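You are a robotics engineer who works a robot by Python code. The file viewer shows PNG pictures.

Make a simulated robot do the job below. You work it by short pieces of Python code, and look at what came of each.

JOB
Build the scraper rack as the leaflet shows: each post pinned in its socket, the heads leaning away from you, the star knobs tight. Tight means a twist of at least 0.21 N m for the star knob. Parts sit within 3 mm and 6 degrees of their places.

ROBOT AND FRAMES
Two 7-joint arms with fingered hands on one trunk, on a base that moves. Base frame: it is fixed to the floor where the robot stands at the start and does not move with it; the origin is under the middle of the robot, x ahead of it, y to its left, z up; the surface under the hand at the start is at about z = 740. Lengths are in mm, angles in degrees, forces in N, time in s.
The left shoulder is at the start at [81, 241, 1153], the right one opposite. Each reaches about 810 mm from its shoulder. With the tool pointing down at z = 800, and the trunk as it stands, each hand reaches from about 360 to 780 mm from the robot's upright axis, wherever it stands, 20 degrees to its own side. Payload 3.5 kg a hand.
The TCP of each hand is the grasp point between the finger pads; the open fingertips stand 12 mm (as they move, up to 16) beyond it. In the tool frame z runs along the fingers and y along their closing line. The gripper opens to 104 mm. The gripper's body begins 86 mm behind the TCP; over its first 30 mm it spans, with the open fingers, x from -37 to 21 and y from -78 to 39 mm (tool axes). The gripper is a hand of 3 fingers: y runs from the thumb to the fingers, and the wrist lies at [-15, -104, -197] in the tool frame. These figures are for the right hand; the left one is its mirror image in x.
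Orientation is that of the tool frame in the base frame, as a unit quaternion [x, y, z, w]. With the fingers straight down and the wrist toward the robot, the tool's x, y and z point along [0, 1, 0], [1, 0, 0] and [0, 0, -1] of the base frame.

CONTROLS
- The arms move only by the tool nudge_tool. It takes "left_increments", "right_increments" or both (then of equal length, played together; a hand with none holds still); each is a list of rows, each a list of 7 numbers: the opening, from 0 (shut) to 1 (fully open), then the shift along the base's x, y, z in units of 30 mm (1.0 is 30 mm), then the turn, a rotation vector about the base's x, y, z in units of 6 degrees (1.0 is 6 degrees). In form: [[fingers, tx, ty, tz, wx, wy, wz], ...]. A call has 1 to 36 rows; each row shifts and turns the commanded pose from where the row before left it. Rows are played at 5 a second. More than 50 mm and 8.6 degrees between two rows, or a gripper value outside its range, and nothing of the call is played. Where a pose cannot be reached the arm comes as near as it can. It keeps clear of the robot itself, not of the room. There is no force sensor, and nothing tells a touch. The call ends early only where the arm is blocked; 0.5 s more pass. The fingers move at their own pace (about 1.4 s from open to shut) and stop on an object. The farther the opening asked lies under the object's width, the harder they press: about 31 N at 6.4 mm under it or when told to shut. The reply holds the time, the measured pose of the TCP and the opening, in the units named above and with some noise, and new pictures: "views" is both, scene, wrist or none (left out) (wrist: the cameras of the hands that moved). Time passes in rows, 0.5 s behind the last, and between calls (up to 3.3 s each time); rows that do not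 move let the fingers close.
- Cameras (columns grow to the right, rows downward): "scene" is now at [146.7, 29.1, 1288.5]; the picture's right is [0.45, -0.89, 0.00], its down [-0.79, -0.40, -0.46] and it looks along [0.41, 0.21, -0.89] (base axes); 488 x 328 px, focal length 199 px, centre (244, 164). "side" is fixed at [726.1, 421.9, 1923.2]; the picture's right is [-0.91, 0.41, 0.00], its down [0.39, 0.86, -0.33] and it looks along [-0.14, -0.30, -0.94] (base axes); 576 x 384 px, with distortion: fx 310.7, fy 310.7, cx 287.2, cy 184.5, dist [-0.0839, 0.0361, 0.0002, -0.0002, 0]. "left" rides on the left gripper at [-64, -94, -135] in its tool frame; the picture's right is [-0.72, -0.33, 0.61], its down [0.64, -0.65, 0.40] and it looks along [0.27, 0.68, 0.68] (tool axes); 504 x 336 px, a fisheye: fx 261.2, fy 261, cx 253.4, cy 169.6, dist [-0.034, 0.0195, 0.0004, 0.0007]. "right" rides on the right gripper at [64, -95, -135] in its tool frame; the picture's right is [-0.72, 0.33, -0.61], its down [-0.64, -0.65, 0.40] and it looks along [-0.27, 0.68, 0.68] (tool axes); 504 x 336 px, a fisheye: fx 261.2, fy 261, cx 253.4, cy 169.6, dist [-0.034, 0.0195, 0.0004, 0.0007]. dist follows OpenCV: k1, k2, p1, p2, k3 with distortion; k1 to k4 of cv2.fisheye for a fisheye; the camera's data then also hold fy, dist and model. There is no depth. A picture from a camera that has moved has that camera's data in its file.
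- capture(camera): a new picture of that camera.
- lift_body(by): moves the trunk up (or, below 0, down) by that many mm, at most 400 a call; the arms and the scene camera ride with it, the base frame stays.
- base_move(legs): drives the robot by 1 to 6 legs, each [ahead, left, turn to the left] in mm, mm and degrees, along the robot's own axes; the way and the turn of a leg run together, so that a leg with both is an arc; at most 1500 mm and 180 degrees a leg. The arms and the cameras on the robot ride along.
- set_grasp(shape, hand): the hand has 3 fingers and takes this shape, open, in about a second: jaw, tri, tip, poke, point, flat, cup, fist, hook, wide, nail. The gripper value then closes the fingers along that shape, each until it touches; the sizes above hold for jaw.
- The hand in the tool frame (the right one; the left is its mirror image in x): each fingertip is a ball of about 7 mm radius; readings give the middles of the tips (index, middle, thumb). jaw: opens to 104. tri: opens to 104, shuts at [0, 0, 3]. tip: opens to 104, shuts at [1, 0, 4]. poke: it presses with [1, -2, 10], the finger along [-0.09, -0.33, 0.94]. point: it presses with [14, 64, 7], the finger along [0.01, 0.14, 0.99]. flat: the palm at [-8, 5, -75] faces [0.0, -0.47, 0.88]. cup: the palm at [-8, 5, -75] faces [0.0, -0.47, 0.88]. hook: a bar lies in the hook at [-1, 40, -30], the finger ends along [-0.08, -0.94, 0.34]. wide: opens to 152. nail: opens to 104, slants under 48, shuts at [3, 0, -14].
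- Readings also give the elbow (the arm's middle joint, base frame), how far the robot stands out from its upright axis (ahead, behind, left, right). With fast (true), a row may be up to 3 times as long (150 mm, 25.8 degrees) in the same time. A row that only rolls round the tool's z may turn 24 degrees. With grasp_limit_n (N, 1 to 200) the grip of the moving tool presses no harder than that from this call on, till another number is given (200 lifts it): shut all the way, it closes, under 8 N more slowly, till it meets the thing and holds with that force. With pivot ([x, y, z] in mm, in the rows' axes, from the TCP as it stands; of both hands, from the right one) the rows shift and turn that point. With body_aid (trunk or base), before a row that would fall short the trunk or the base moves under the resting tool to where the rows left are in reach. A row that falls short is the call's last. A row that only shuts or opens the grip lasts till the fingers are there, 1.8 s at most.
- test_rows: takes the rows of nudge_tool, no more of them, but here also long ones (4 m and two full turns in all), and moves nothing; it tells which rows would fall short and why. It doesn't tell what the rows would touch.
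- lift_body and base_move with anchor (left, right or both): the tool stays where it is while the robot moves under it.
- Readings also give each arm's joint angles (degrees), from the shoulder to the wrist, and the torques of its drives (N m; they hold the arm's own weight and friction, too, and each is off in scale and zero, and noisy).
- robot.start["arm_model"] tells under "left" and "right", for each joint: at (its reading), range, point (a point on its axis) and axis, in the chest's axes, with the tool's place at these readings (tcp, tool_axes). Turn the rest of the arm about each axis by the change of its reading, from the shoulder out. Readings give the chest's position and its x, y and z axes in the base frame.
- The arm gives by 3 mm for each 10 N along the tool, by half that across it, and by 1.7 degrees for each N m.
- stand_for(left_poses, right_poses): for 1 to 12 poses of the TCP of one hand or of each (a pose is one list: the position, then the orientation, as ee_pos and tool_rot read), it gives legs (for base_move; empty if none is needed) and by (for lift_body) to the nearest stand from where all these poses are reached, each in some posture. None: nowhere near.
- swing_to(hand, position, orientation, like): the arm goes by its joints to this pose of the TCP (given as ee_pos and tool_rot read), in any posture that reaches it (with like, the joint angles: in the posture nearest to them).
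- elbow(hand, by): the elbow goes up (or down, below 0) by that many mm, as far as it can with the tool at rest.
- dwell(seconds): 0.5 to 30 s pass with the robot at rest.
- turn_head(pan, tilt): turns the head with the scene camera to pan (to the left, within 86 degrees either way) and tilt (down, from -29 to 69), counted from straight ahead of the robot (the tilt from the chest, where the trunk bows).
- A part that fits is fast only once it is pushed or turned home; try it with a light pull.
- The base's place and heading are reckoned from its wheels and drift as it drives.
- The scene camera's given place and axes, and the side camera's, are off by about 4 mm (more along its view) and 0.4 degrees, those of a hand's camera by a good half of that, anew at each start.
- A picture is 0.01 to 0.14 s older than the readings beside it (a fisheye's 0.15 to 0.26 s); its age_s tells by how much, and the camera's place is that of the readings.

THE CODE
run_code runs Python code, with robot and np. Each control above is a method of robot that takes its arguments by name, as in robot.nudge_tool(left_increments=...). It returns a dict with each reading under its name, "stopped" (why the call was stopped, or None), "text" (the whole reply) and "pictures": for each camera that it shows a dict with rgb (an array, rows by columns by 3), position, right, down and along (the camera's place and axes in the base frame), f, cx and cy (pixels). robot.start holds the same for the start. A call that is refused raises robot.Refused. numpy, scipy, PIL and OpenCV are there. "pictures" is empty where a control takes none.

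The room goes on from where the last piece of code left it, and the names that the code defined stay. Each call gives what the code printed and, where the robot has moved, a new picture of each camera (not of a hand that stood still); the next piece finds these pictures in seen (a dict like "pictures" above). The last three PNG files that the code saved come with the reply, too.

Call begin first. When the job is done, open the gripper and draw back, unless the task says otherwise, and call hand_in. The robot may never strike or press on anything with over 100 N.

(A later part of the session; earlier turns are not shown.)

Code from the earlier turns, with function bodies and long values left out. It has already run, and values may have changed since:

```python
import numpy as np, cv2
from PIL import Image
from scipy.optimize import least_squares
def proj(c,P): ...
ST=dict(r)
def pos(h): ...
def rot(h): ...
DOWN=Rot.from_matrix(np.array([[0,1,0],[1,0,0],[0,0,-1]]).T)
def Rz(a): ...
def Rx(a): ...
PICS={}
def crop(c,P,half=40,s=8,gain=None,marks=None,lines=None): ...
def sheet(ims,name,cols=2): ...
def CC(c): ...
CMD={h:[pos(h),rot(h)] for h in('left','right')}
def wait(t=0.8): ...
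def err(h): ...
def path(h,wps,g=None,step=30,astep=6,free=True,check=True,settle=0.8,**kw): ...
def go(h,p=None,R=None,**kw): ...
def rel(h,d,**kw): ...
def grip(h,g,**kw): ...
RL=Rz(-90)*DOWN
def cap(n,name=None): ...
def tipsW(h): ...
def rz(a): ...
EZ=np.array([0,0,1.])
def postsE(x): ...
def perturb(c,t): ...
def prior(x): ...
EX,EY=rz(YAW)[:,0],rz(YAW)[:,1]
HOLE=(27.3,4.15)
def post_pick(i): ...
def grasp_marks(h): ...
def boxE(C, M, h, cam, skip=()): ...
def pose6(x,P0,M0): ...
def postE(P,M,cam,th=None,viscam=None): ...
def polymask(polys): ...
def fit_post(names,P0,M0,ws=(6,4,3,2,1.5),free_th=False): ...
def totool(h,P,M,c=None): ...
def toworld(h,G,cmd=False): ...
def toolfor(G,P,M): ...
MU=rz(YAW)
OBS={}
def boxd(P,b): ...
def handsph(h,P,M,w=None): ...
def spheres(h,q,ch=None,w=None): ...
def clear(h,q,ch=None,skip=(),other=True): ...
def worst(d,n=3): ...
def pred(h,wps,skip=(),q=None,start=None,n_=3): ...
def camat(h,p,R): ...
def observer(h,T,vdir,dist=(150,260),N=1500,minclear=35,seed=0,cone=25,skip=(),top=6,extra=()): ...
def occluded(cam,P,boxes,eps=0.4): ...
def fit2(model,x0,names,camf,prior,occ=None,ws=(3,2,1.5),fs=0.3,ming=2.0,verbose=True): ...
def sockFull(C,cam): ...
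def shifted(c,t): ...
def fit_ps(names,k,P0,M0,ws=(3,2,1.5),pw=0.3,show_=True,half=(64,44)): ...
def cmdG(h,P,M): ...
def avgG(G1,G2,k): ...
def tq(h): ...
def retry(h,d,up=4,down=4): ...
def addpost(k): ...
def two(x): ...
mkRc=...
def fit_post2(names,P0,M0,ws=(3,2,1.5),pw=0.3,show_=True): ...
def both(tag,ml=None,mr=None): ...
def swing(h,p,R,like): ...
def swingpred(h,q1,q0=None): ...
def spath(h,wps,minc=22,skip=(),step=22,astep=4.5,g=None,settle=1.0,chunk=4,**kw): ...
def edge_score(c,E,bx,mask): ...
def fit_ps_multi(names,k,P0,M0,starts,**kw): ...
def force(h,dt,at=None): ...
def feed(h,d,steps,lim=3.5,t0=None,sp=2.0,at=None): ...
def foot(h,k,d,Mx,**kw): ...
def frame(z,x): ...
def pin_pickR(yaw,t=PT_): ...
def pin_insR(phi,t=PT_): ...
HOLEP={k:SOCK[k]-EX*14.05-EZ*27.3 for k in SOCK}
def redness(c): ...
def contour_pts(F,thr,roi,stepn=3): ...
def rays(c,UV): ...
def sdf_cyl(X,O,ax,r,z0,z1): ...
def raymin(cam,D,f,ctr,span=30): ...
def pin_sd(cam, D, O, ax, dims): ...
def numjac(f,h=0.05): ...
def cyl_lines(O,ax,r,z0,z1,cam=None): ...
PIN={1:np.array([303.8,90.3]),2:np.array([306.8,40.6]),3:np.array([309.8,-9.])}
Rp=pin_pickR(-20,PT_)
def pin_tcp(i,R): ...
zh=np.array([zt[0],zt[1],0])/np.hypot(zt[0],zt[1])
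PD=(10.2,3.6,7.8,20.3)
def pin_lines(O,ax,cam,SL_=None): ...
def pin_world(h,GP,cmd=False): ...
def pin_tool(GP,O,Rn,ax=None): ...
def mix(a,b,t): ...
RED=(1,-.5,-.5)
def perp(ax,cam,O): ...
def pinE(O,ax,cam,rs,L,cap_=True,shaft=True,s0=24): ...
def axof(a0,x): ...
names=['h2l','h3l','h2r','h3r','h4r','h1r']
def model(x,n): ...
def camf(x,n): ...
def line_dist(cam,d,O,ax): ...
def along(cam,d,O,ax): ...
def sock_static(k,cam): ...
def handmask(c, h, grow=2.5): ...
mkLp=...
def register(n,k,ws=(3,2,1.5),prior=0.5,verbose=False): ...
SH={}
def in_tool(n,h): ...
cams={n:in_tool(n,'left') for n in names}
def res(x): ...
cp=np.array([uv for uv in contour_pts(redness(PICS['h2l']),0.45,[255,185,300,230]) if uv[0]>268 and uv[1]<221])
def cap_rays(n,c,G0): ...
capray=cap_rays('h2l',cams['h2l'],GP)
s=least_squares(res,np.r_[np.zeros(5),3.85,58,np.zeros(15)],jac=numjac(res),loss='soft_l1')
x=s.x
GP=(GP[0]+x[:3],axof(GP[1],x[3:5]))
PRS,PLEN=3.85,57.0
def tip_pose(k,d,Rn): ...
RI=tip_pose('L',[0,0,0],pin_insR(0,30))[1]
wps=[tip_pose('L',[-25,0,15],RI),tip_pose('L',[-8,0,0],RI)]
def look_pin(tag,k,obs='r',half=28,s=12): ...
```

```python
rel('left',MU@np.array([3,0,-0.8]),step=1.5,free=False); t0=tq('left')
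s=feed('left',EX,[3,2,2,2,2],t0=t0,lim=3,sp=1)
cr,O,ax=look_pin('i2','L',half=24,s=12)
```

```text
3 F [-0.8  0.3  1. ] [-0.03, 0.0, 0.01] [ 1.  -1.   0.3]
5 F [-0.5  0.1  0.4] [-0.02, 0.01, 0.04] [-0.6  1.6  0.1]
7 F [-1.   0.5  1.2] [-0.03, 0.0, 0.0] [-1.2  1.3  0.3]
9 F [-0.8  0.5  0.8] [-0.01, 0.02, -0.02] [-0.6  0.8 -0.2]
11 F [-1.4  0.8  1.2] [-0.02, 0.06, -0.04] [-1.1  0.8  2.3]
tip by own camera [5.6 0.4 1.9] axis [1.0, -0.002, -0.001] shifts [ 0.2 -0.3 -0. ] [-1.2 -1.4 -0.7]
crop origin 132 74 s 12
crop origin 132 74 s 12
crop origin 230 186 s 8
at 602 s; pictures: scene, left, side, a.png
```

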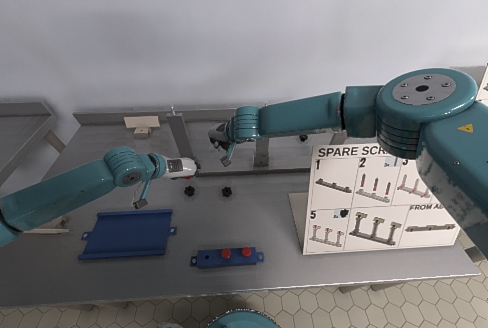

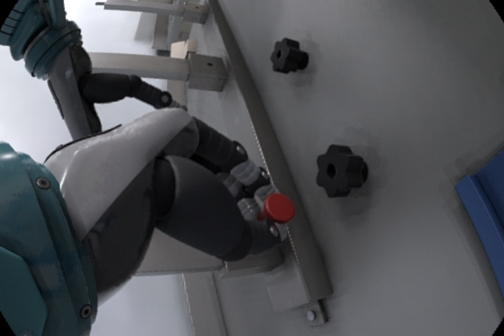

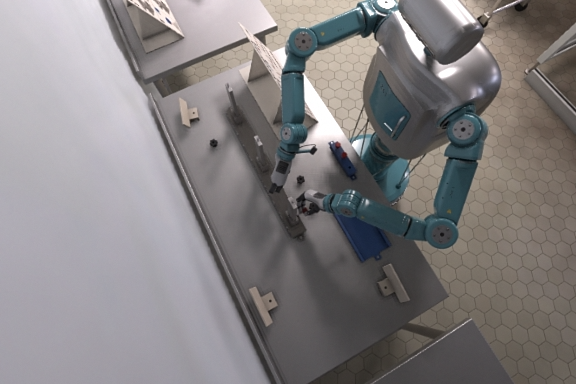

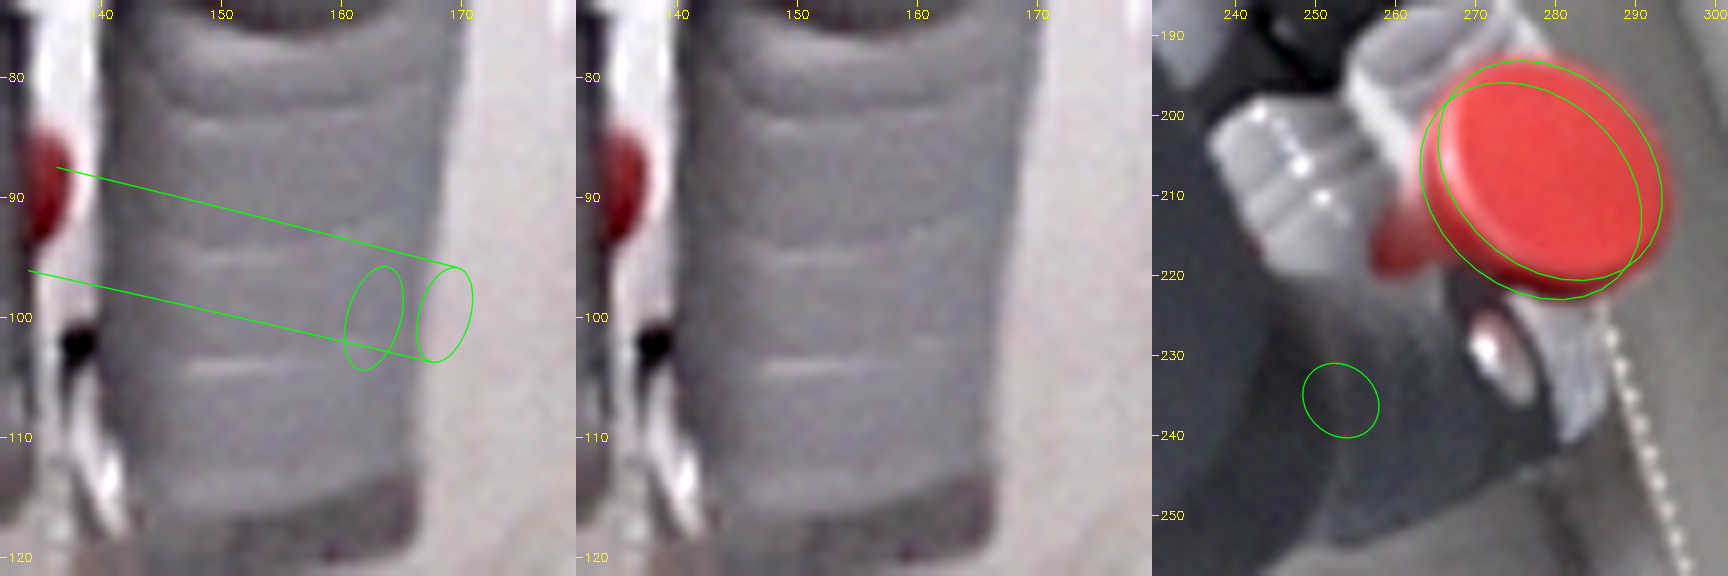

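```python
s=feed('left',EX,[2,2,2,3,3,3],t0=t0,lim=3.5,sp=1)
cr,O,ax=look_pin('i3','L',half=36,s=8)
```

```text
2 F [-0.5  0.4 -0.3] [0.02, 0.09, -0.02] [-0.3  1.   1.1]
  path err [0.6 2.  2.5] [-0.2  0.2  0. ]
4 F [-1.  -0.3 -0.1] [-0.14, 0.09, -0.02] [0.6 2.  2.5]
6 F [-0.6  0.   0.8] [0.0, -0.05, 0.0] [-0.6  1.9 -0.1]
9 F [-0.1 -0.1 -0.1] [0.03, -0.02, -0.01] [-0.1  1.6  1.2]
12 F [-0.6  0.3  0.7] [0.03, -0.01, 0.0] [-0.   1.6  1.2]
15 F [-1.   0.4  0.9] [-0.01, 0.0, 0.02] [-0.1 -0.3  0.7]
tip by own camera [21.5  0.4  0.6] axis [1.0, -0.004, -0.001] shifts [0.  0.9 0.2] [-1.1 -1.4 -0.2]
crop origin 119 63 s 8
crop origin 119 63 s 8
crop origin 212 168 s 5
Traceback (most recent call last):
  File "code100", line 3, in <module>
    cr,O,ax=look_pin('i3','L',half=36,s=8)
            ~~~~~~~~^^^^^^^^^^^^^^^^^^^^^^
  File "code98", line 16, in look_pin
    sheet(im,'a.png',3); return cr,O,ax
    ~~~~~^^^^^^^^^^^^^^
  File "code12", line 30, in sheet
    Image.fromarray(np.vstack([np.hstack(ims[i:i+cols]) for i in range(0,len(ims),cols)])).save(name)
                               ~~~~~~~~~^^^^^^^^^^^^^^^
ValueError: all the input array dimensions except for the concatenation axis must match exactly, but along dimension 0, the array at index 0 has size 576 and the array at index 2 has size 540
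at 610 s; pictures: scene, left, side
```

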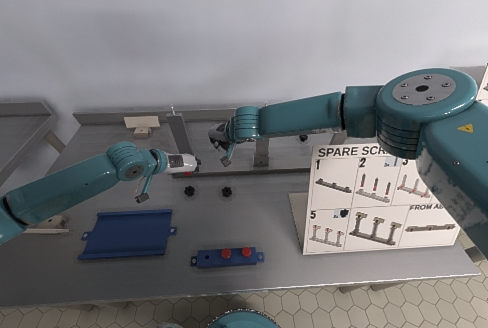

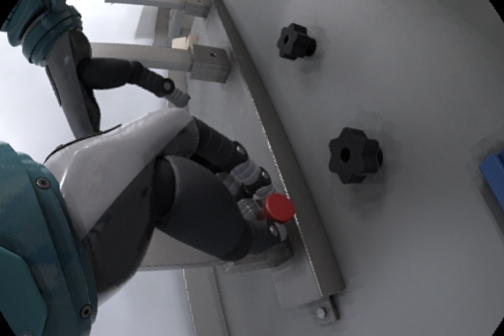

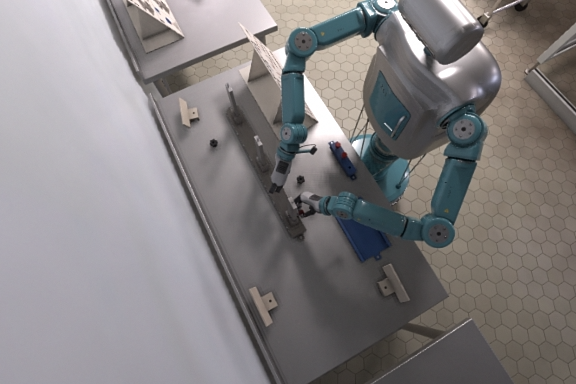

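```python
def sheet(ims,name,cols=2):
    H,W=ims[0].shape[:2]; ims=[i if i.shape[:2]==(H,W) else cv2.resize(i,(W,H)) for i in ims]
    while len(ims)%cols: ims=ims+[np.zeros_like(ims[0])]
    Image.fromarray(np.vstack([np.hstack(ims[i:i+cols]) for i in range(0,len(ims),cols)])).save(name)
s=feed('left',EX,[2,1.5],t0=t0,lim=3,sp=1)
grip('left',0.22); grip('left',0.33)
rel('left',-EX*32+[0,0,8],step=5)
def pin_depth(tag,k,d0,show_=True):
    a,b=both(tag); a['mask']=mkLp; b['mask']=mkRc|handmask(b,'left'); ims=[]; out=[]
    for e,c in zip('lr',(a,b)):
        SH[tag+e]=register(tag+e,k); c=shifted(CC(c),SH[tag+e]); O=HOLEP[k]+EX*(d0-PLEN)
        uv=proj(c,O+EX*10)[0]; cp=contour_pts(redness(c),0.3,[uv[0]-40,uv[1]-40,uv[0]+40,uv[1]+40])
        cp=cp[[not c['mask'][int(v),int(u)] for u,v in cp]] if len(cp) else cp
        if len(cp)>10:
            D=rays(c,cp); ds=np.arange(10,42,0.25); cost=[np.minimum(np.abs(pin_sd(c['position'],D,HOLEP[k]+EX*(d-PLEN),EX,PD)),1.2).mean() for d in ds]; d=ds[np.argmin(cost)]; out.append((e,d,round(min(cost),2),len(cp)))
            O=HOLEP[k]+EX*(d-PLEN)
        ims.append(crop(c,O+EX*15,half=45,s=8,lines=pin_lines(O,EX,c['position'])))
    print('pin depth',out)
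    if show_: sheet(ims,'a.png')
    return out
pin_depth('i4','L',25)
```

```text
2 F [-0.4 -2.  -0.4] [-0.24, -0.25, -0.02] [0.8 1.4 0.6]
3.5 F [-1.2 -0.4  0.3] [-0.12, -0.04, 0.0] [-0.9  0.6  1. ]
left width 22.3 tips [[-7.7, 18.6, 5.2], [8.9, 20.2, 4.2], [-0.3, -18.8, 3.4]]
left width 36.3 tips [[-7.8, 24.2, 4.2], [7.8, 26.0, 2.6], [-0.2, -25.4, 2.9]]
crop origin 212 189 s 8
crop origin 102 52 s 8
pin depth []
at 618 s; pictures: scene, left, side, a.png
```

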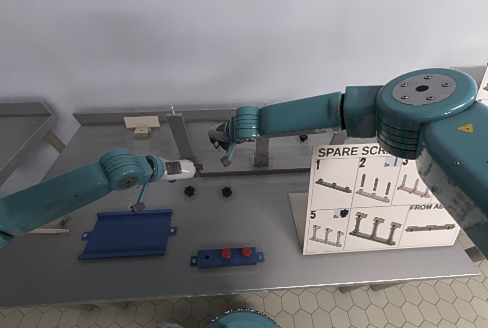

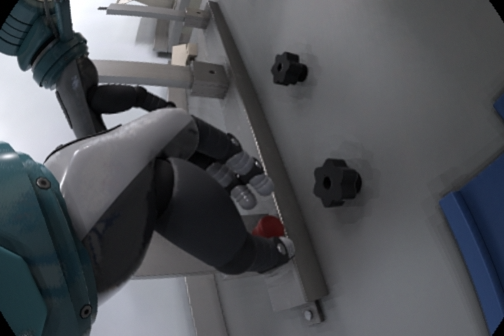

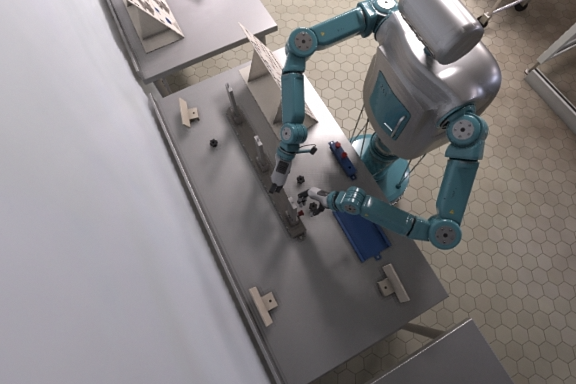

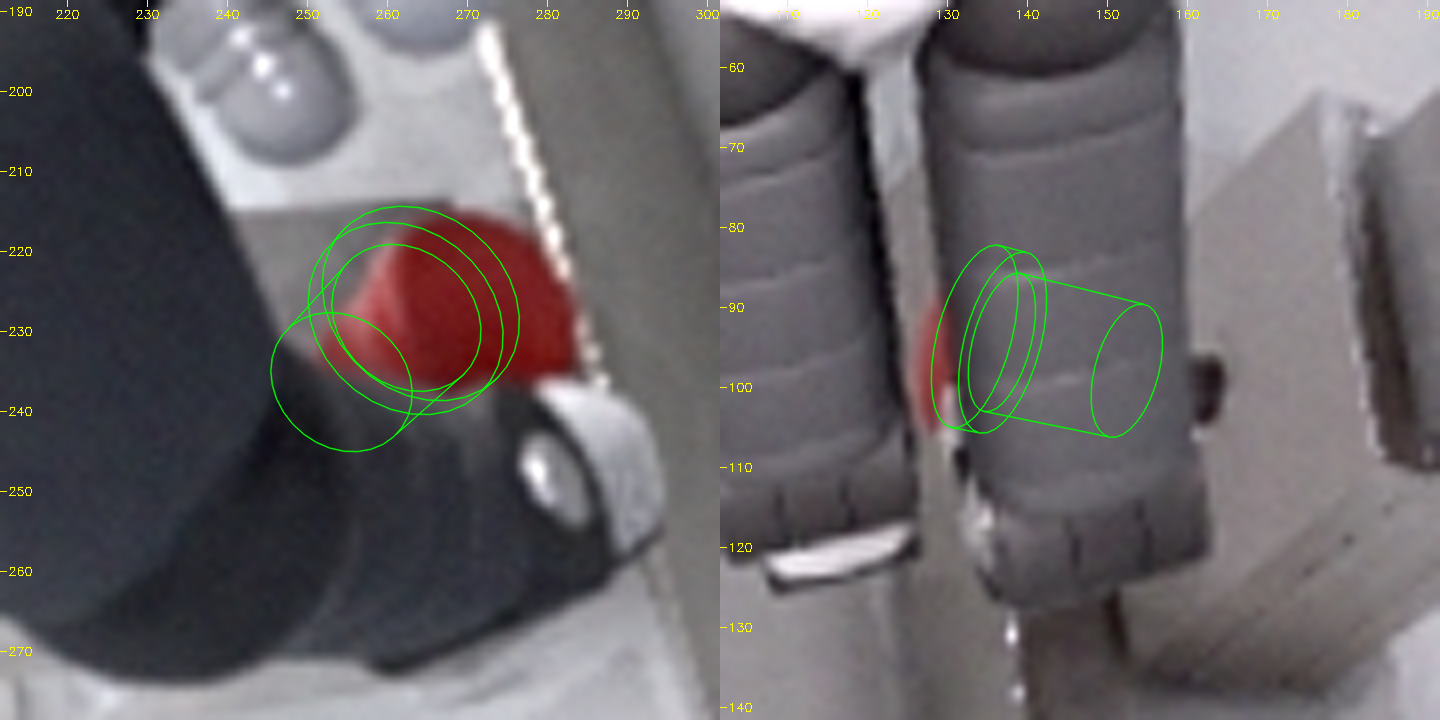

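```python
rel('left',-EX*20+[0,15,50],step=8)
pin_depth('i5','L',24)
```

```text
crop origin 251 176 s 8
crop origin 101 51 s 8
pin depth [('l', np.float64(20.75), np.float64(1.03), 59), ('r', np.float64(23.0), np.float64(0.54), 113)]
at 621 s; pictures: scene, left, side, a.png
```

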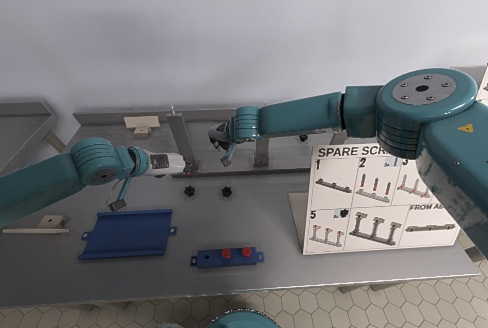

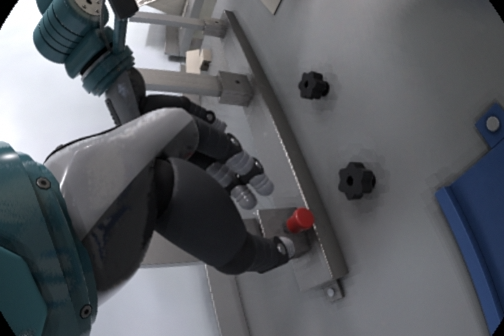

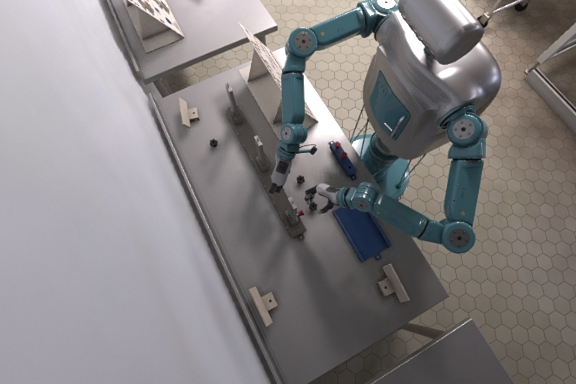

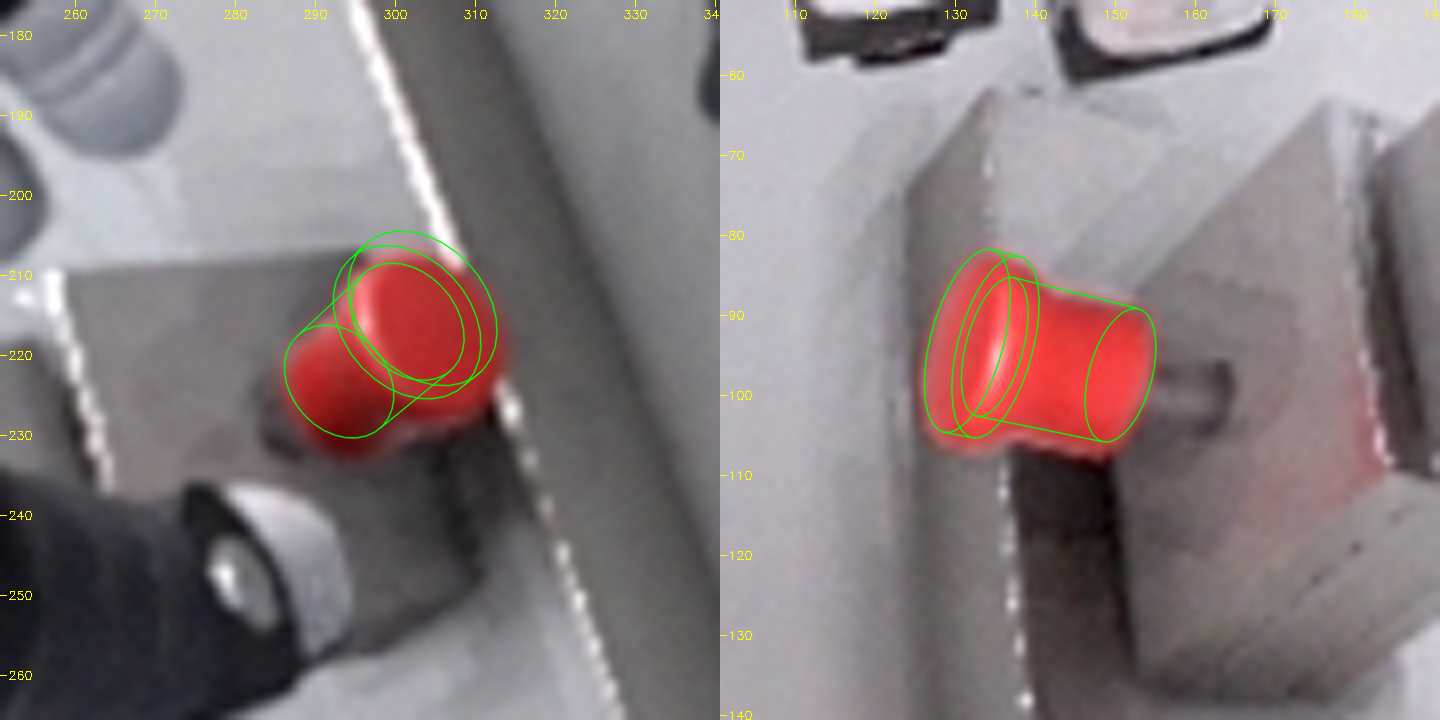

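```python
grip('left',0.06,grasp_limit_n=200)
def push_pose(h,k,depth,R,dz=-0.7):
    tipm=np.array(ST[h+'_fingertips'][1]); return HOLEP[k]+EX*(depth-PLEN-7)+[0,0,dz]-R.apply(tipm),R
wps=[(push_pose('left','L',8,RI)[0]+[0,0,25],RI),push_pose('left','L',16,RI)]
path('left',wps,step=6); t0=tq('left'); print(MU.T@(tipsW('left')-HOLEP['L']).T)
s=feed('left',EX,[5,3,3,3,3,2,2,1.5,1.5,1.5],t0=t0,lim=7,sp=1.5); print('finger at depth',16+s,ST['left_fingertips'])
pin_depth('i6','L',35)
```

```text
left width 4.1 tips [[-7.8, 9.8, 3.5], [8.3, 9.2, 4.4], [0.0, -10.7, 2.8]]
[[-59.5 -45.8 -58.3]
 [ -3.1   0.9  18.3]
 [-10.1  -2.5  -5.5]]
5 F [ 0.2  0.2 -0.3] [0.04, 0.03, 0.03] [0.2 0.  0.4]
8 F [-0.2  0.2 -0.2] [-0.02, 0.04, 0.05] [-0.5  0.  -0.2]
11 F [-0.1  0.4  0.2] [0.07, 0.03, 0.03] [-1.2  1.2  1.6]
14 F [-0.3  0.5  0. ] [0.05, 0.09, 0.03] [-0.3  2.2  1.3]
17 F [ 0.3  0.  -0.6] [0.04, 0.05, 0.04] [-1.3  1.3  1.1]
19 F [ 1.  -0.3 -1.6] [0.1, 0.04, 0.07] [-0.  -0.1  1.4]
21 F [-1.1  0.2 -0.9] [-0.08, 0.21, -0.01] [-1.1  0.4  1. ]
22.5 F [-2.3 -1.1 -0.8] [-0.35, 0.15, -0.05] [-2.4  0.2  0.8]
  path err [-3.6  0.3  0.9] [-0.1  0.3 -0.3]
24.0 F [-4.8 -0.9 -2.2] [-0.74, 0.58, -0.1] [-3.6  0.3  0.9]
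  path err [-5.1  0.2  1. ] [-0.1  0.3 -0.3]
25.5 F [-6.7  0.1 -0.1] [-0.78, 0.66, -0.11] [-5.1  0.2  1. ]
finger at depth 41.5 [[-7.8, 9.8, 3.5], [9.3, 10.3, 3.9], [0.0, -10.7, 2.8]]
crop origin 201 181 s 8
crop origin 113 54 s 8
pin depth [('r', np.float64(36.75), np.float64(0.36), 32)]
at 639 s; pictures: scene, left, side, a.png
```

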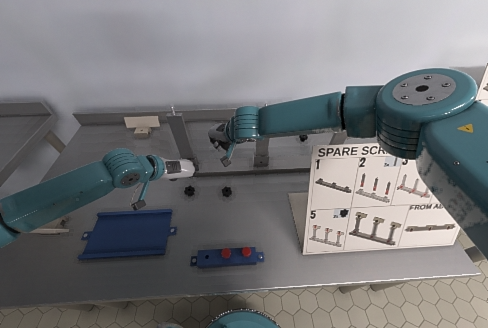

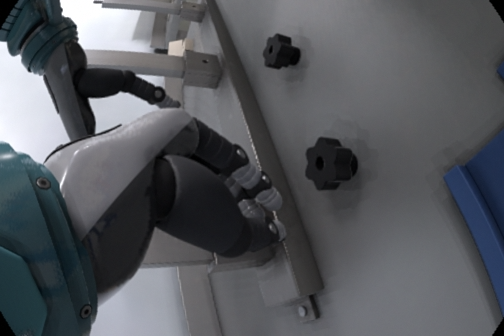

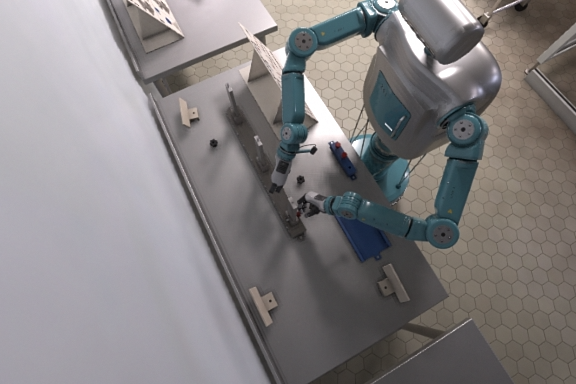

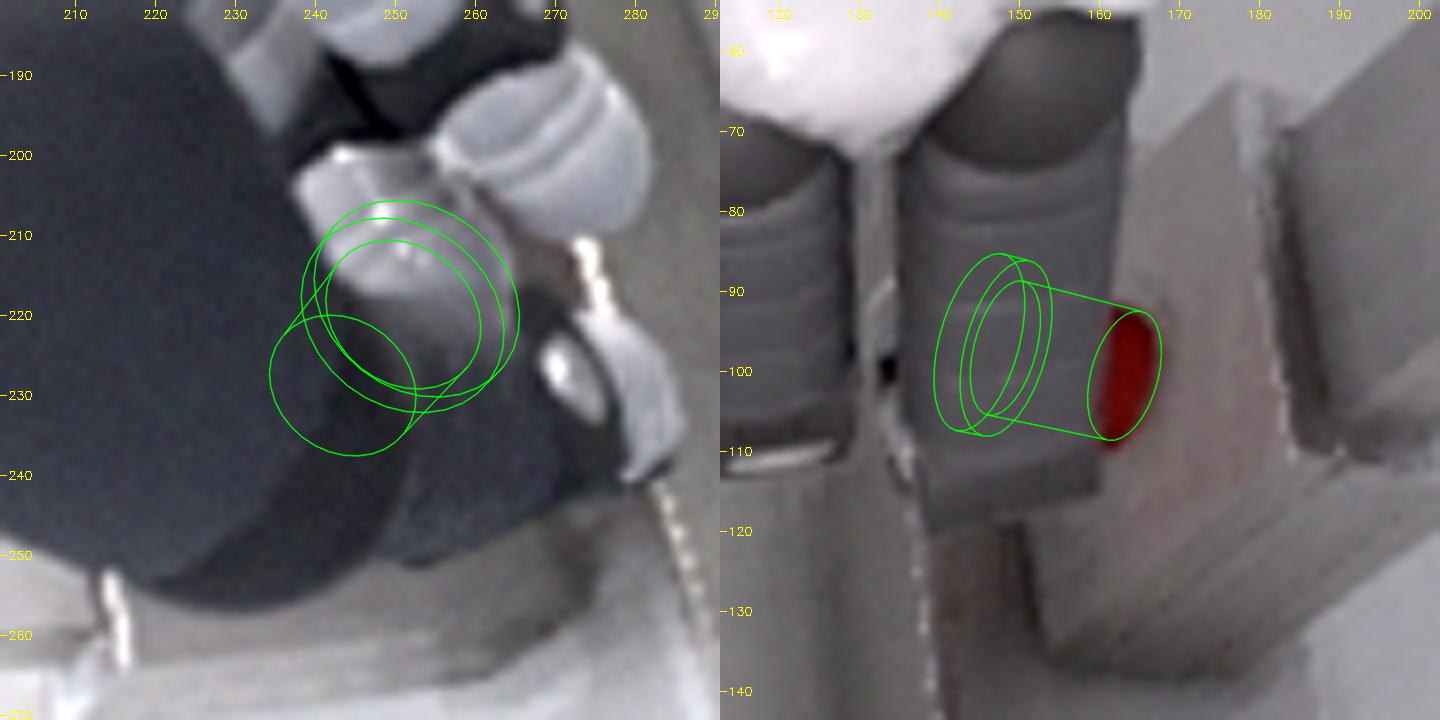

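```python
feed('left',EX,[1.5,1.5],t0=t0,lim=13,sp=1.5)
rel('left',-EX*20,step=4,free=False); rel('left',-EX*25+[0,15,45],step=8)
pin_depth('i7','L',36)
```

```text
path err [-5.7  0.1  0.8] [-0.2  0.6 -0.2]
1.5 F [-11.8  -1.1  -0.9] [-1.51, 1.05, -0.26] [-5.7  0.1  0.8]
  path err [-7.3 -0.5  0.3] [-0.2  0.6 -0.3]
3.0 F [-14.5   0.1  -0.4] [-1.75, 1.52, -0.36] [-7.3 -0.5  0.3]
load
crop origin 224 180 s 8
crop origin 112 54 s 8
pin depth [('r', np.float64(36.0), np.float64(0.97), 173)]
at 646 s; pictures: scene, left, side, a.png
```

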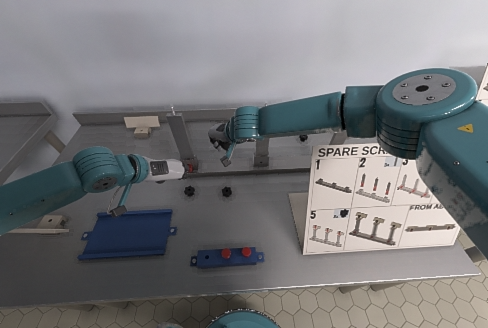

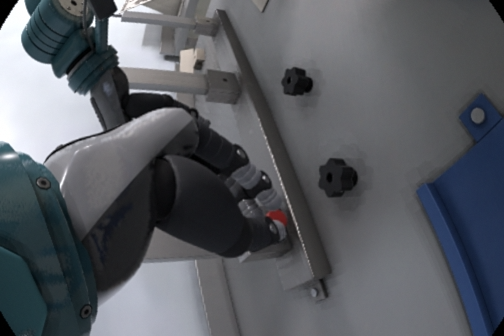

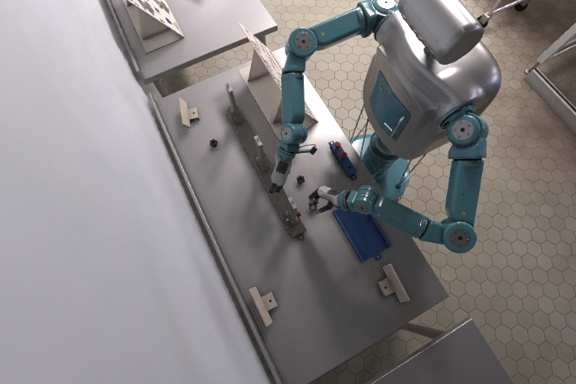

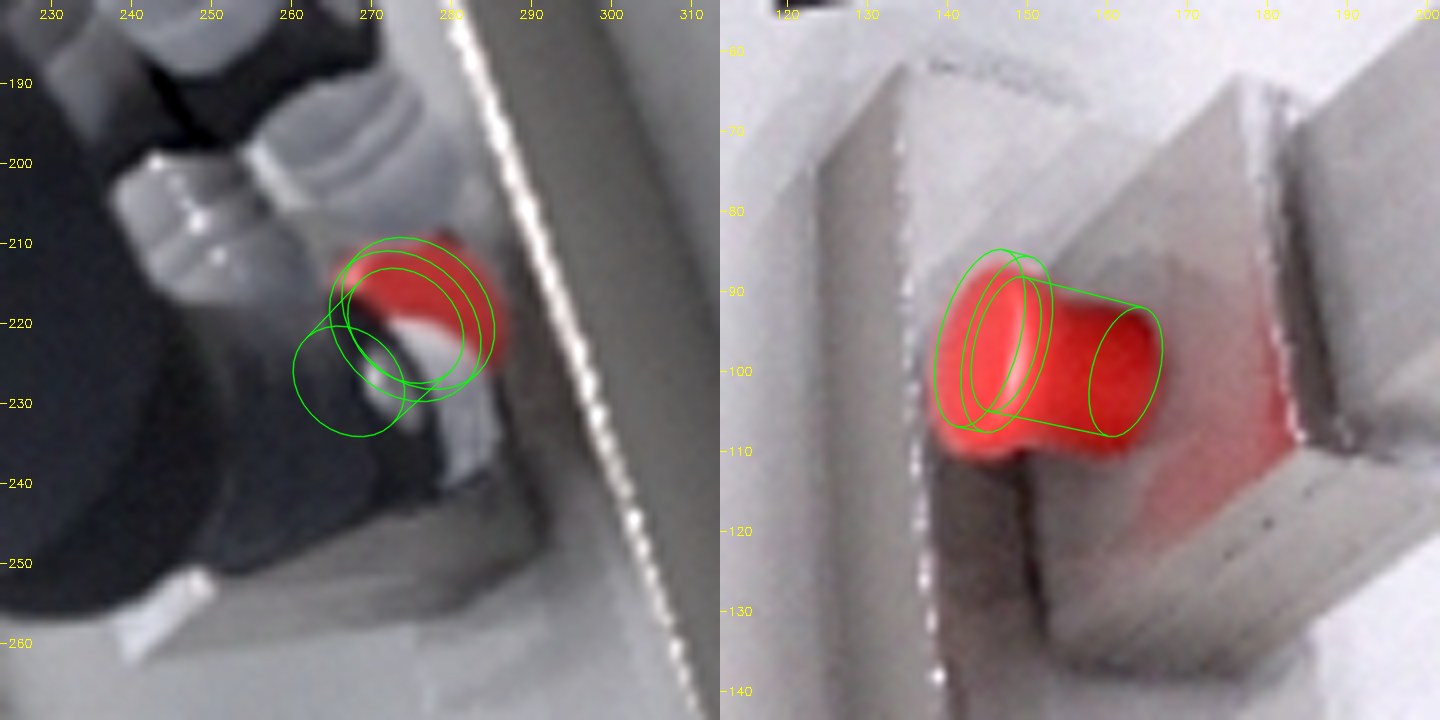

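```python
rel('left',[-10,-25,35],step=8)
def pin_pose(tag,k,take=True):
    if take: a,b=both(tag); a['mask']=mkLp; b['mask']=mkRc|handmask(b,'left')
    data=[]; O0=HOLEP[k]-EX*PD[3]
    for e in 'lr':
        c=PICS[tag+e]; m0=c['mask']; red=cv2.dilate((redness(c)>0.25).astype(np.uint8),np.ones((5,5),np.uint8)); c['mask']=m0|red
        SH[tag+e]=register(tag+e,k); c['mask']=m0; c=shifted(CC(c),SH[tag+e])
        uv=proj(c,O0+EX*10)[0]; F=c['rgb'].astype(float)@np.array(RED); roi=[uv[0]-25,uv[1]-25,uv[0]+25,uv[1]+25]
        cp=contour_pts(redness(c),0.42,roi); cp=cp[[not m0[int(v),int(u)] for u,v in cp]] if len(cp) else cp
        data.append((c,rays(c,cp)))
    def res(x): return np.r_[np.concatenate([pin_sd(c['position'],D,O0+MU@x[:3],axof(EX,x[3:5]),PD)-x[5+i] for i,(c,D) in enumerate(data) if len(D)]),x[5:]*3,x[:5]*.02]
    s=least_squares(res,np.zeros(7),jac=numjac(res),loss='soft_l1',f_scale=0.25); x=s.x; O=O0+MU@x[:3]; ax=axof(EX,x[3:5])
    print(k,'cap offset',x[:3],'head base',MU.T@(O+ax*PD[3]-HOLEP[k]),'tilt deg',np.degrees((MU.T@ax)[1:]),x[5:],[len(d[1]) for d in data])
    sheet([crop(c,O+EX*12,half=30,s=12,lines=pin_lines(O,ax,c['position'])) for c,D in data],'a.png')
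pin_pose('i8','L')
```

```text
L cap offset [ 0.2 -0.7 -3.1] head base [ 0.  -1.7 -0.6] tilt deg [-2.8  6.8] [0.3 0.5] [83, 108]
crop origin 272 215 s 12
crop origin 124 71 s 12
at 648 s; pictures: scene, left, side, a.png
```

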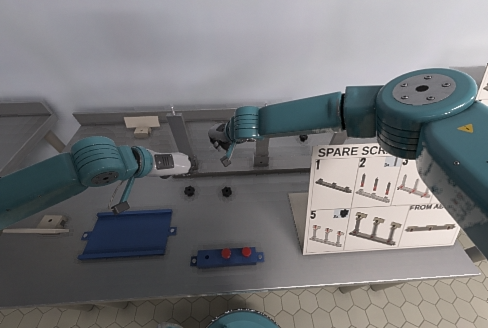

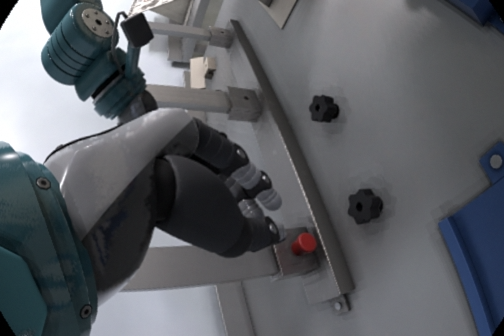

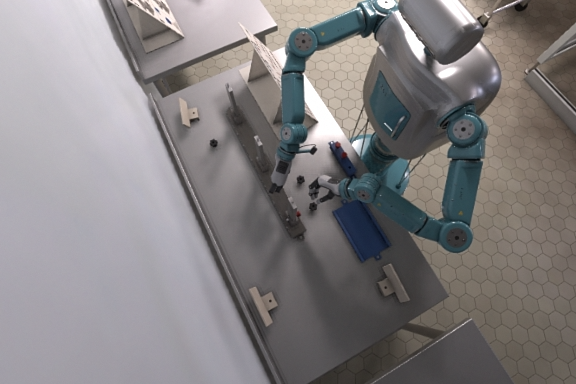

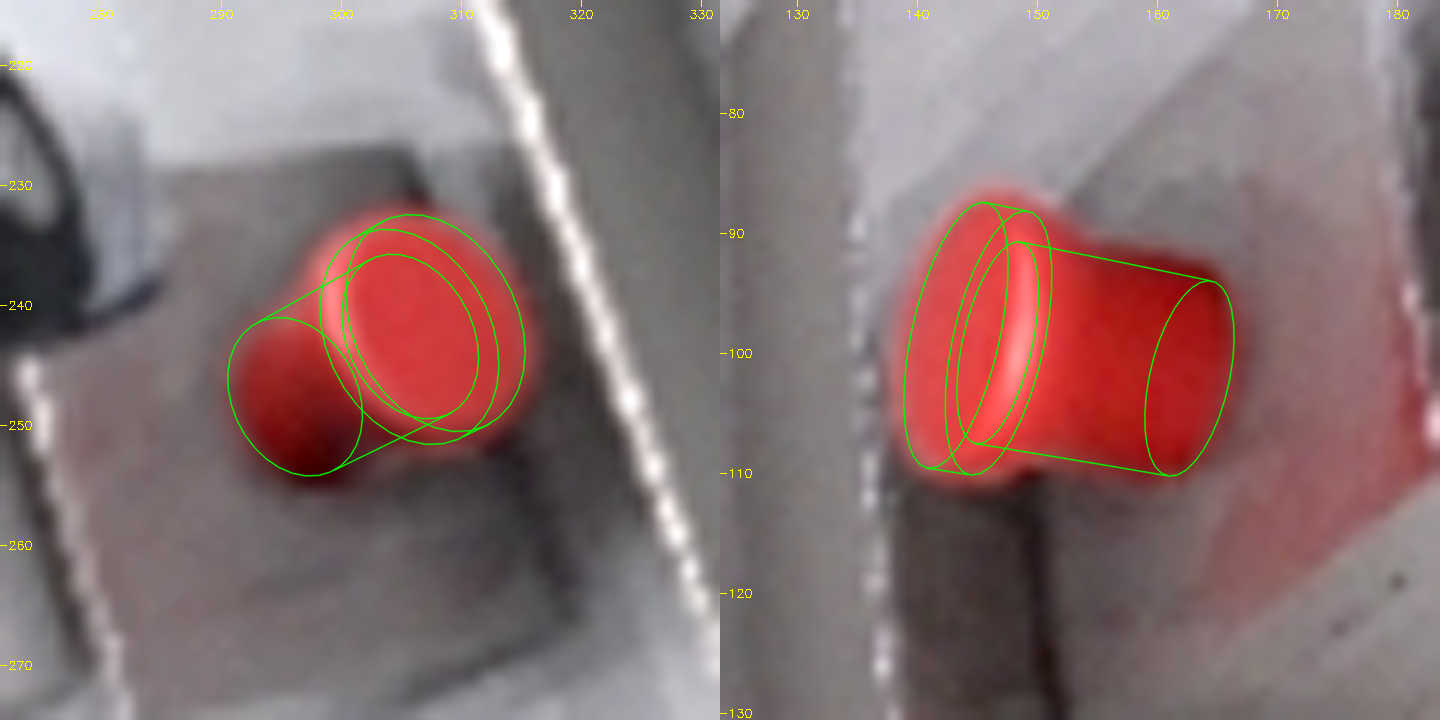

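```python
OBSL=tuple(CMD['right'])
spath('right',[(CMD['right'][0]+[-5,0,230],CMD['right'][1]),([600,-100,1130],Rz(30)*DOWN)])
OBS['pinL']=(HOLEP['L']-EX*10,MU,(10,10,10))
T2=pin_tcp(2,Rp)
spath('left',[([450,160,920],Rz(-10)*Rx(-35)*RL),(T2-zh*70+[0,0,70],Rp)],g=0.33)
path('left',[(T2-zh*45+[0,0,15],Rp),(T2-zh*28+[0,0,1],Rp)],step=12)
def fit_capxy(c,i,free_z=True):
    O=np.array([*PIN[i],798.2]); uv=proj(c,O)[0]
    cp=contour_pts(redness(c),0.35,[uv[0]-22,uv[1]-20,uv[0]+22,uv[1]+20]); D=rays(c,cp)
    n_,m_=perp(-EZ,c['position'],O); Q=c['position']+D*((O-c['position'])@D.T)[:,None]-O
    f=lambda x:raymin(c['position'],D,lambda X:sdf_cyl(X,O+x[:3],-EZ,PD[0],0,PD[1]),O)
    k=(np.abs(f(np.zeros(3)))<2.5)&(Q@m_<5); D=D[k]
    s=least_squares(lambda x:np.r_[(f(x)-x[3])/0.3,x[:3]/1.2,x[3]/0.3],np.zeros(4),jac=numjac(lambda x:np.r_[(f(x)-x[3])/0.3,x[:3]/1.2,x[3]/0.3]),loss='soft_l1')
    return O+s.x[:3]
c=cap('left','j0'); c0=CC(c); O=fit_capxy(c0,2); print(O,err('left')[0])
sheet([crop(c0,O-[0,0,10],half=45,s=8,lines=pin_lines(O,-EZ,c0['position']),marks=tipsW('left'))],'a.png',1)
```

```text
right clear {'postL': 54, 'postM': 55, 'arm': 91} q [128.7, 29.7, -101.1, 82.7, -80.6, 62.6, -155.2]
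left clear {'pins': 51, 'postL': 90, 'table': 99} q [31.3, 70.9, -64.4, 123.8, 142.8, -13.9, -24.4]
[306.6  41.9 798.7] [-0.3  0.6  0.6]
crop origin 252 175 s 8
at 671 s; pictures: scene, right, left, side, a.png
```

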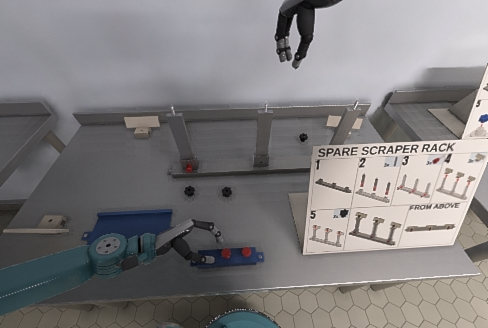

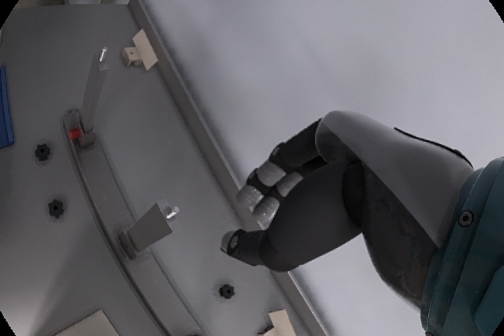

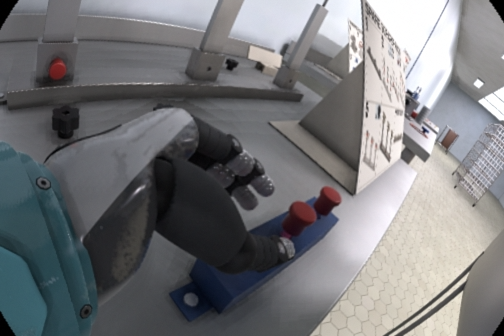

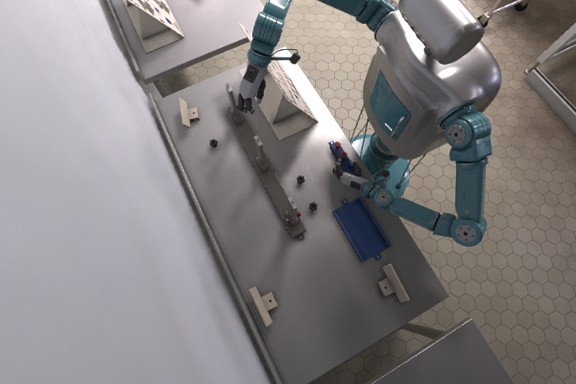

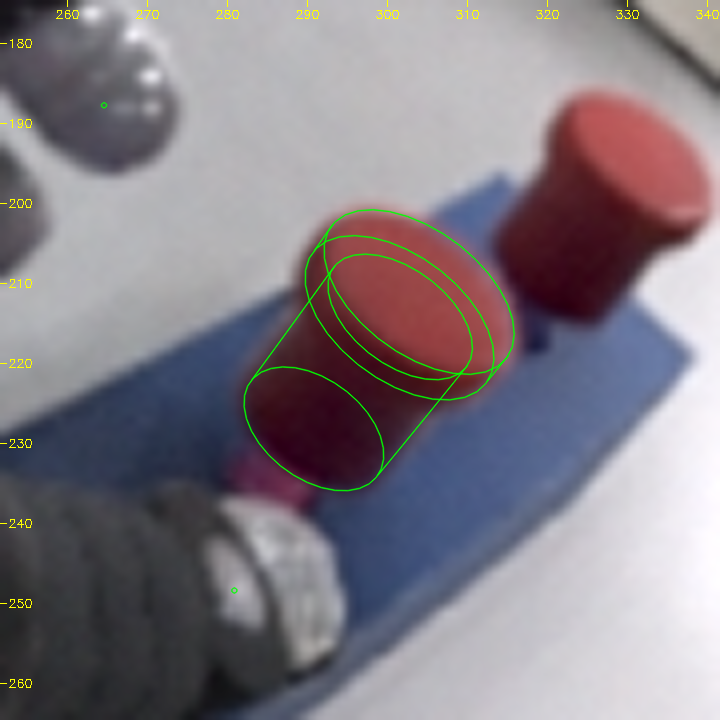

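```python
def grasp_pin(i,R,below=9.7):
    go('left',np.array([*PIN[i],798.4-below])-R.apply([0,0,3.7]),R,step=6,free=False,g=0.27)
    for it in range(4):
        c=CC(cap('left','tmp')); O=fit_capxy(c,i); e=O-[0,0,below]-(pos('left')+rot('left').apply([0,0,3.7])); print('offset',e)
        if np.linalg.norm(e)<0.9 or it==3: break
        rel('left',e*0.85,free=False,check=False)
    G0=(rot('left').inv().apply(O-pos('left')),rot('left').inv().apply(-EZ))
    t0=tq('left'); grip('left',0.0,grasp_limit_n=12); wait(0.5); print(force('left',tq('left')-t0),tipsW('left')-O)
    ims=[crop(cap('left'),[268,215],half=40,s=6)]
    for st in (12,16,14,25):
        rel('left',[0,0,st],step=2.5,free=False,check=False); c=cap('left'); print(force('left',tq('left')-t0),ST['left_fingertips'],ST['left_gripper_width'])
        ims.append(crop(c,[268,215],half=40,s=6))
    wait(3); ims.append(crop(cap('left'),[268,215],half=40,s=6)); print(ST['left_fingertips'])
    sheet(ims,'a.png',3); return G0
GP=grasp_pin(2,Rp); print(GP)
```

```text
offset [-0.8  1.3  0.8]
offset [ 0.3  0.9 -0.4]
offset [-0.6 -1.6  0.2]
offset [0.  0.6 1.2]
left width 15.3 tips [[-9.3, 14.7, 3.9], [8.6, 13.5, 2.9], [0.6, -13.9, 2.0]]
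[ 0.5  0.1 -0.4] [[ 12.6  -9.4  -2.6]
 [ 14.4  -1.  -18.4]
 [-12.3   6.  -10.8]]
crop origin 228 175 s 6
[ 0.9  0.9 -0.2] [[-9.4, 14.7, 4.3], [8.6, 13.5, 2.9], [0.1, -14.9, 1.8]] 14.8
crop origin 228 175 s 6
[-0.6  0.4 -0.4] [[-8.8, 14.2, 3.9], [7.3, 12.7, 4.7], [0.2, -14.2, 2.8]] 14.1
crop origin 228 175 s 6
[-0.8  1.8  0.9] [[-8.8, 14.2, 3.9], [7.3, 12.7, 4.7], [0.2, -14.2, 2.8]] 14.1
crop origin 228 175 s 6
[-1.4  3.   0.6] [[-8.8, 14.2, 3.9], [8.6, 13.1, 4.3], [0.2, -14.2, 2.8]] 14.7
crop origin 228 175 s 6
crop origin 228 175 s 6
[[-8.8, 14.2, 3.9], [8.6, 13.1, 4.3], [0.8, -13.9, 2.3]]
(array([-9.6, -0.2, -1.4]), array([ 0.9, -0. ,  0.4]))
at 692 s; pictures: scene, left, side, a.png
```

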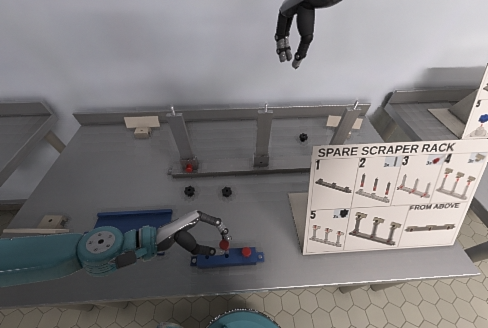

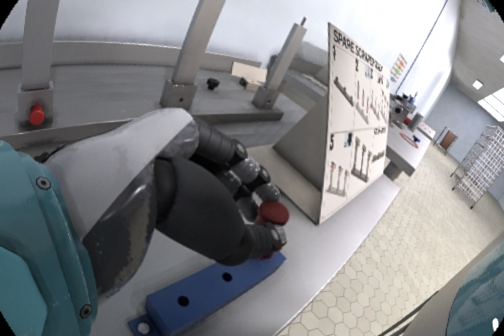

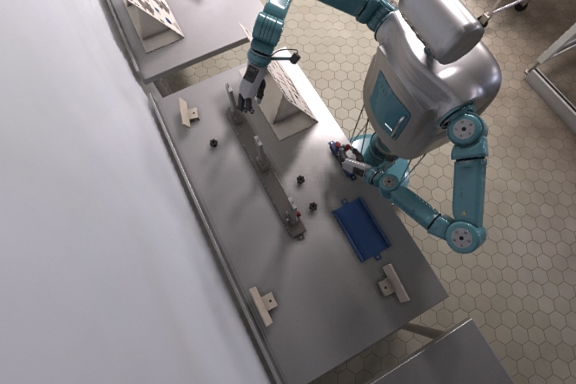

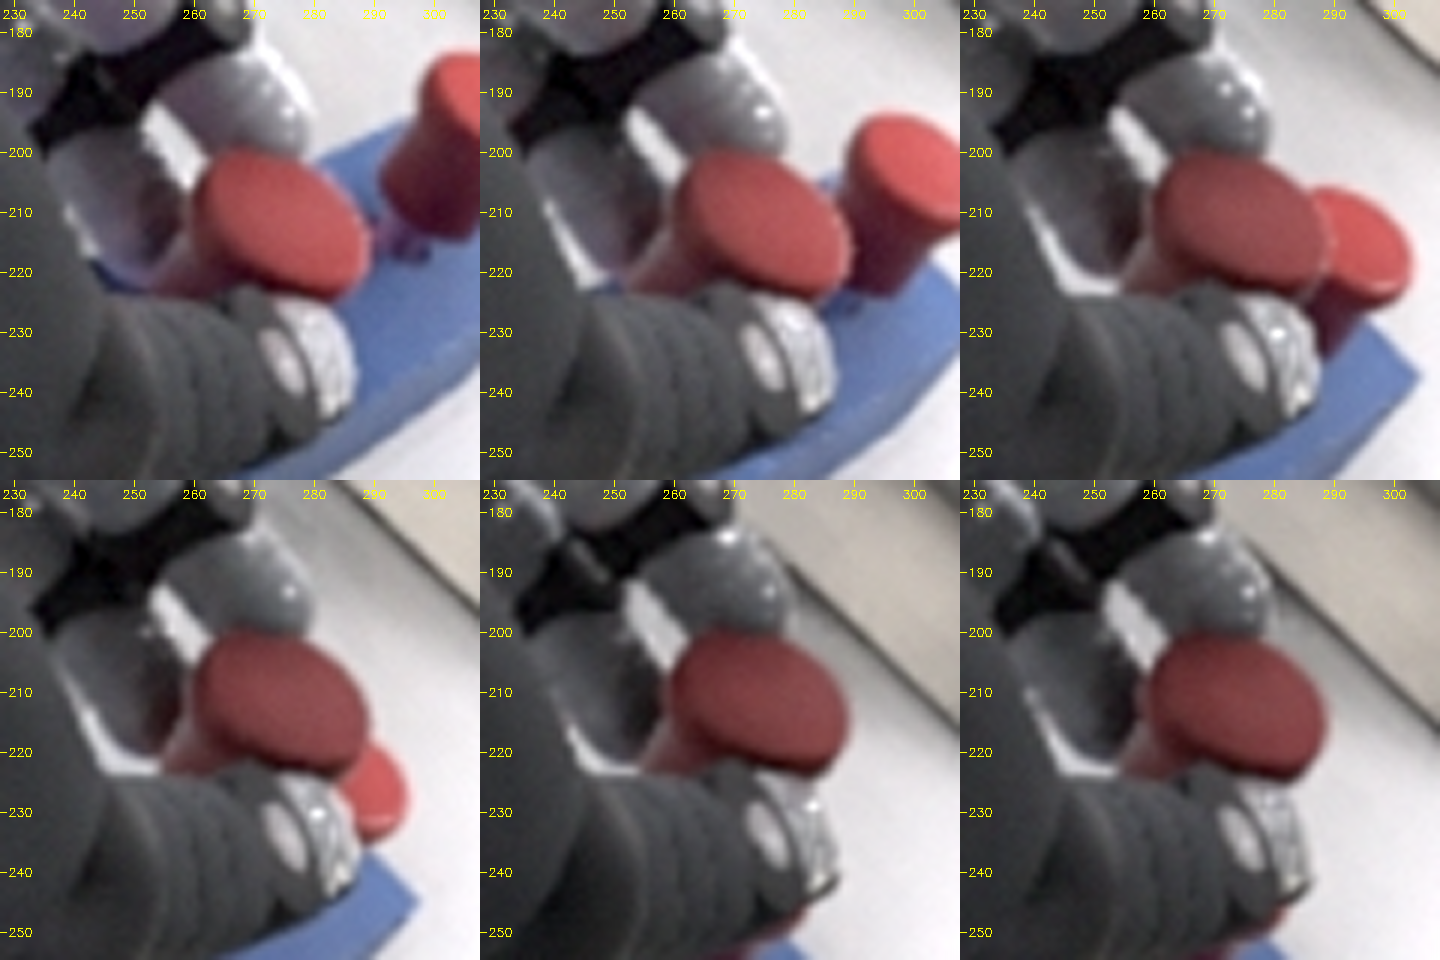

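```python
RI=pin_insR(0,25)
p1,R1=pin_tool(GP,HOLEP['M']-EX*100+[0,5,45],RI)
wps=[(CMD['left'][0]+[20,0,30],CMD['left'][1]),([430,40,900],Rz(-10)*Rx(-35)*RL),(p1,R1)]
spath('left',wps,minc=10,step=18,astep=3.5)
ob=observer('right',HOLEP['M']-EX*12,[0.2,0.75,-0.6],dist=(140,290),N=7000,minclear=22,cone=30)
sheet([crop(cap('left'),[268,215],half=40,s=6)],'a.png',1); print(ST['left_fingertips'])
```

```text
left clear {'leaf': 34, 'postL': 70, 'sockM': 73} q [79.3, 17.2, -89.4, 95.7, 49.5, -46.9, -7.6]
83 [ 559.4 -213.8  853.6] {'d': 250, 'ang': 30, 'uv': array([ 97., 100.]), 'cl': {'postR': 34, 'leaf': 35, 'sockR': 60}, 'q': array([ 109.,   35., -121.,   85.,  -91.,   58., -119.]), 'z': [-0.39, 0.09, -0.92]}
86 [ 640.3 -190.9  871.8] {'d': 248, 'ang': 35, 'uv': array([ 74., 158.]), 'cl': {'postM': 37, 'postR': 41, 'leaf': 67}, 'q': array([ 106.,   26., -116.,   66.,  -89.,   53., -143.]), 'z': [-0.26, -0.04, -0.97]}
88 [ 547.2 -178.2  846.4] {'d': 226, 'ang': 40, 'uv': array([107., 121.]), 'cl': {'leaf': 33, 'postM': 37, 'arm': 48}, 'q': array([ 109.,   28., -122.,   83.,  -89.,   64., -101.]), 'z': [-0.43, 0.15, -0.89]}
88 [ 548.1 -226.3  865.4] {'d': 263, 'ang': 29, 'uv': array([84., 94.]), 'cl': {'leaf': 29, 'postR': 29, 'sockR': 63}, 'q': array([ 112.,   38., -122.,   90.,  -93.,   60., -113.]), 'z': [-0.39, 0.09, -0.92]}
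90 [ 568.5 -182.4  863.2] {'d': 266, 'ang': 31, 'uv': array([166., 109.]), 'cl': {'postR': 27, 'leaf': 54, 'postM': 69}, 'q': array([ 103.,   30., -111.,   69.,  -73.,   62., -154.]), 'z': [-0.52, 0.07, -0.85]}
95 [ 579.6 -145.   877. ] {'d': 286, 'ang': 30, 'uv': array([184., 213.]), 'cl': {'leaf': 32, 'postR': 33, 'arm': 53}, 'q': array([ 103.,   39., -113.,   80.,  -68.,   51.,  -77.]), 'z': [-0.11, 0.83, -0.55]}
crop origin 228 175 s 6
[[-8.8, 13.3, 3.3], [8.9, 13.6, 3.5], [0.3, -15.1, 2.6]]
at 707 s; pictures: scene, left, side, a.png
```

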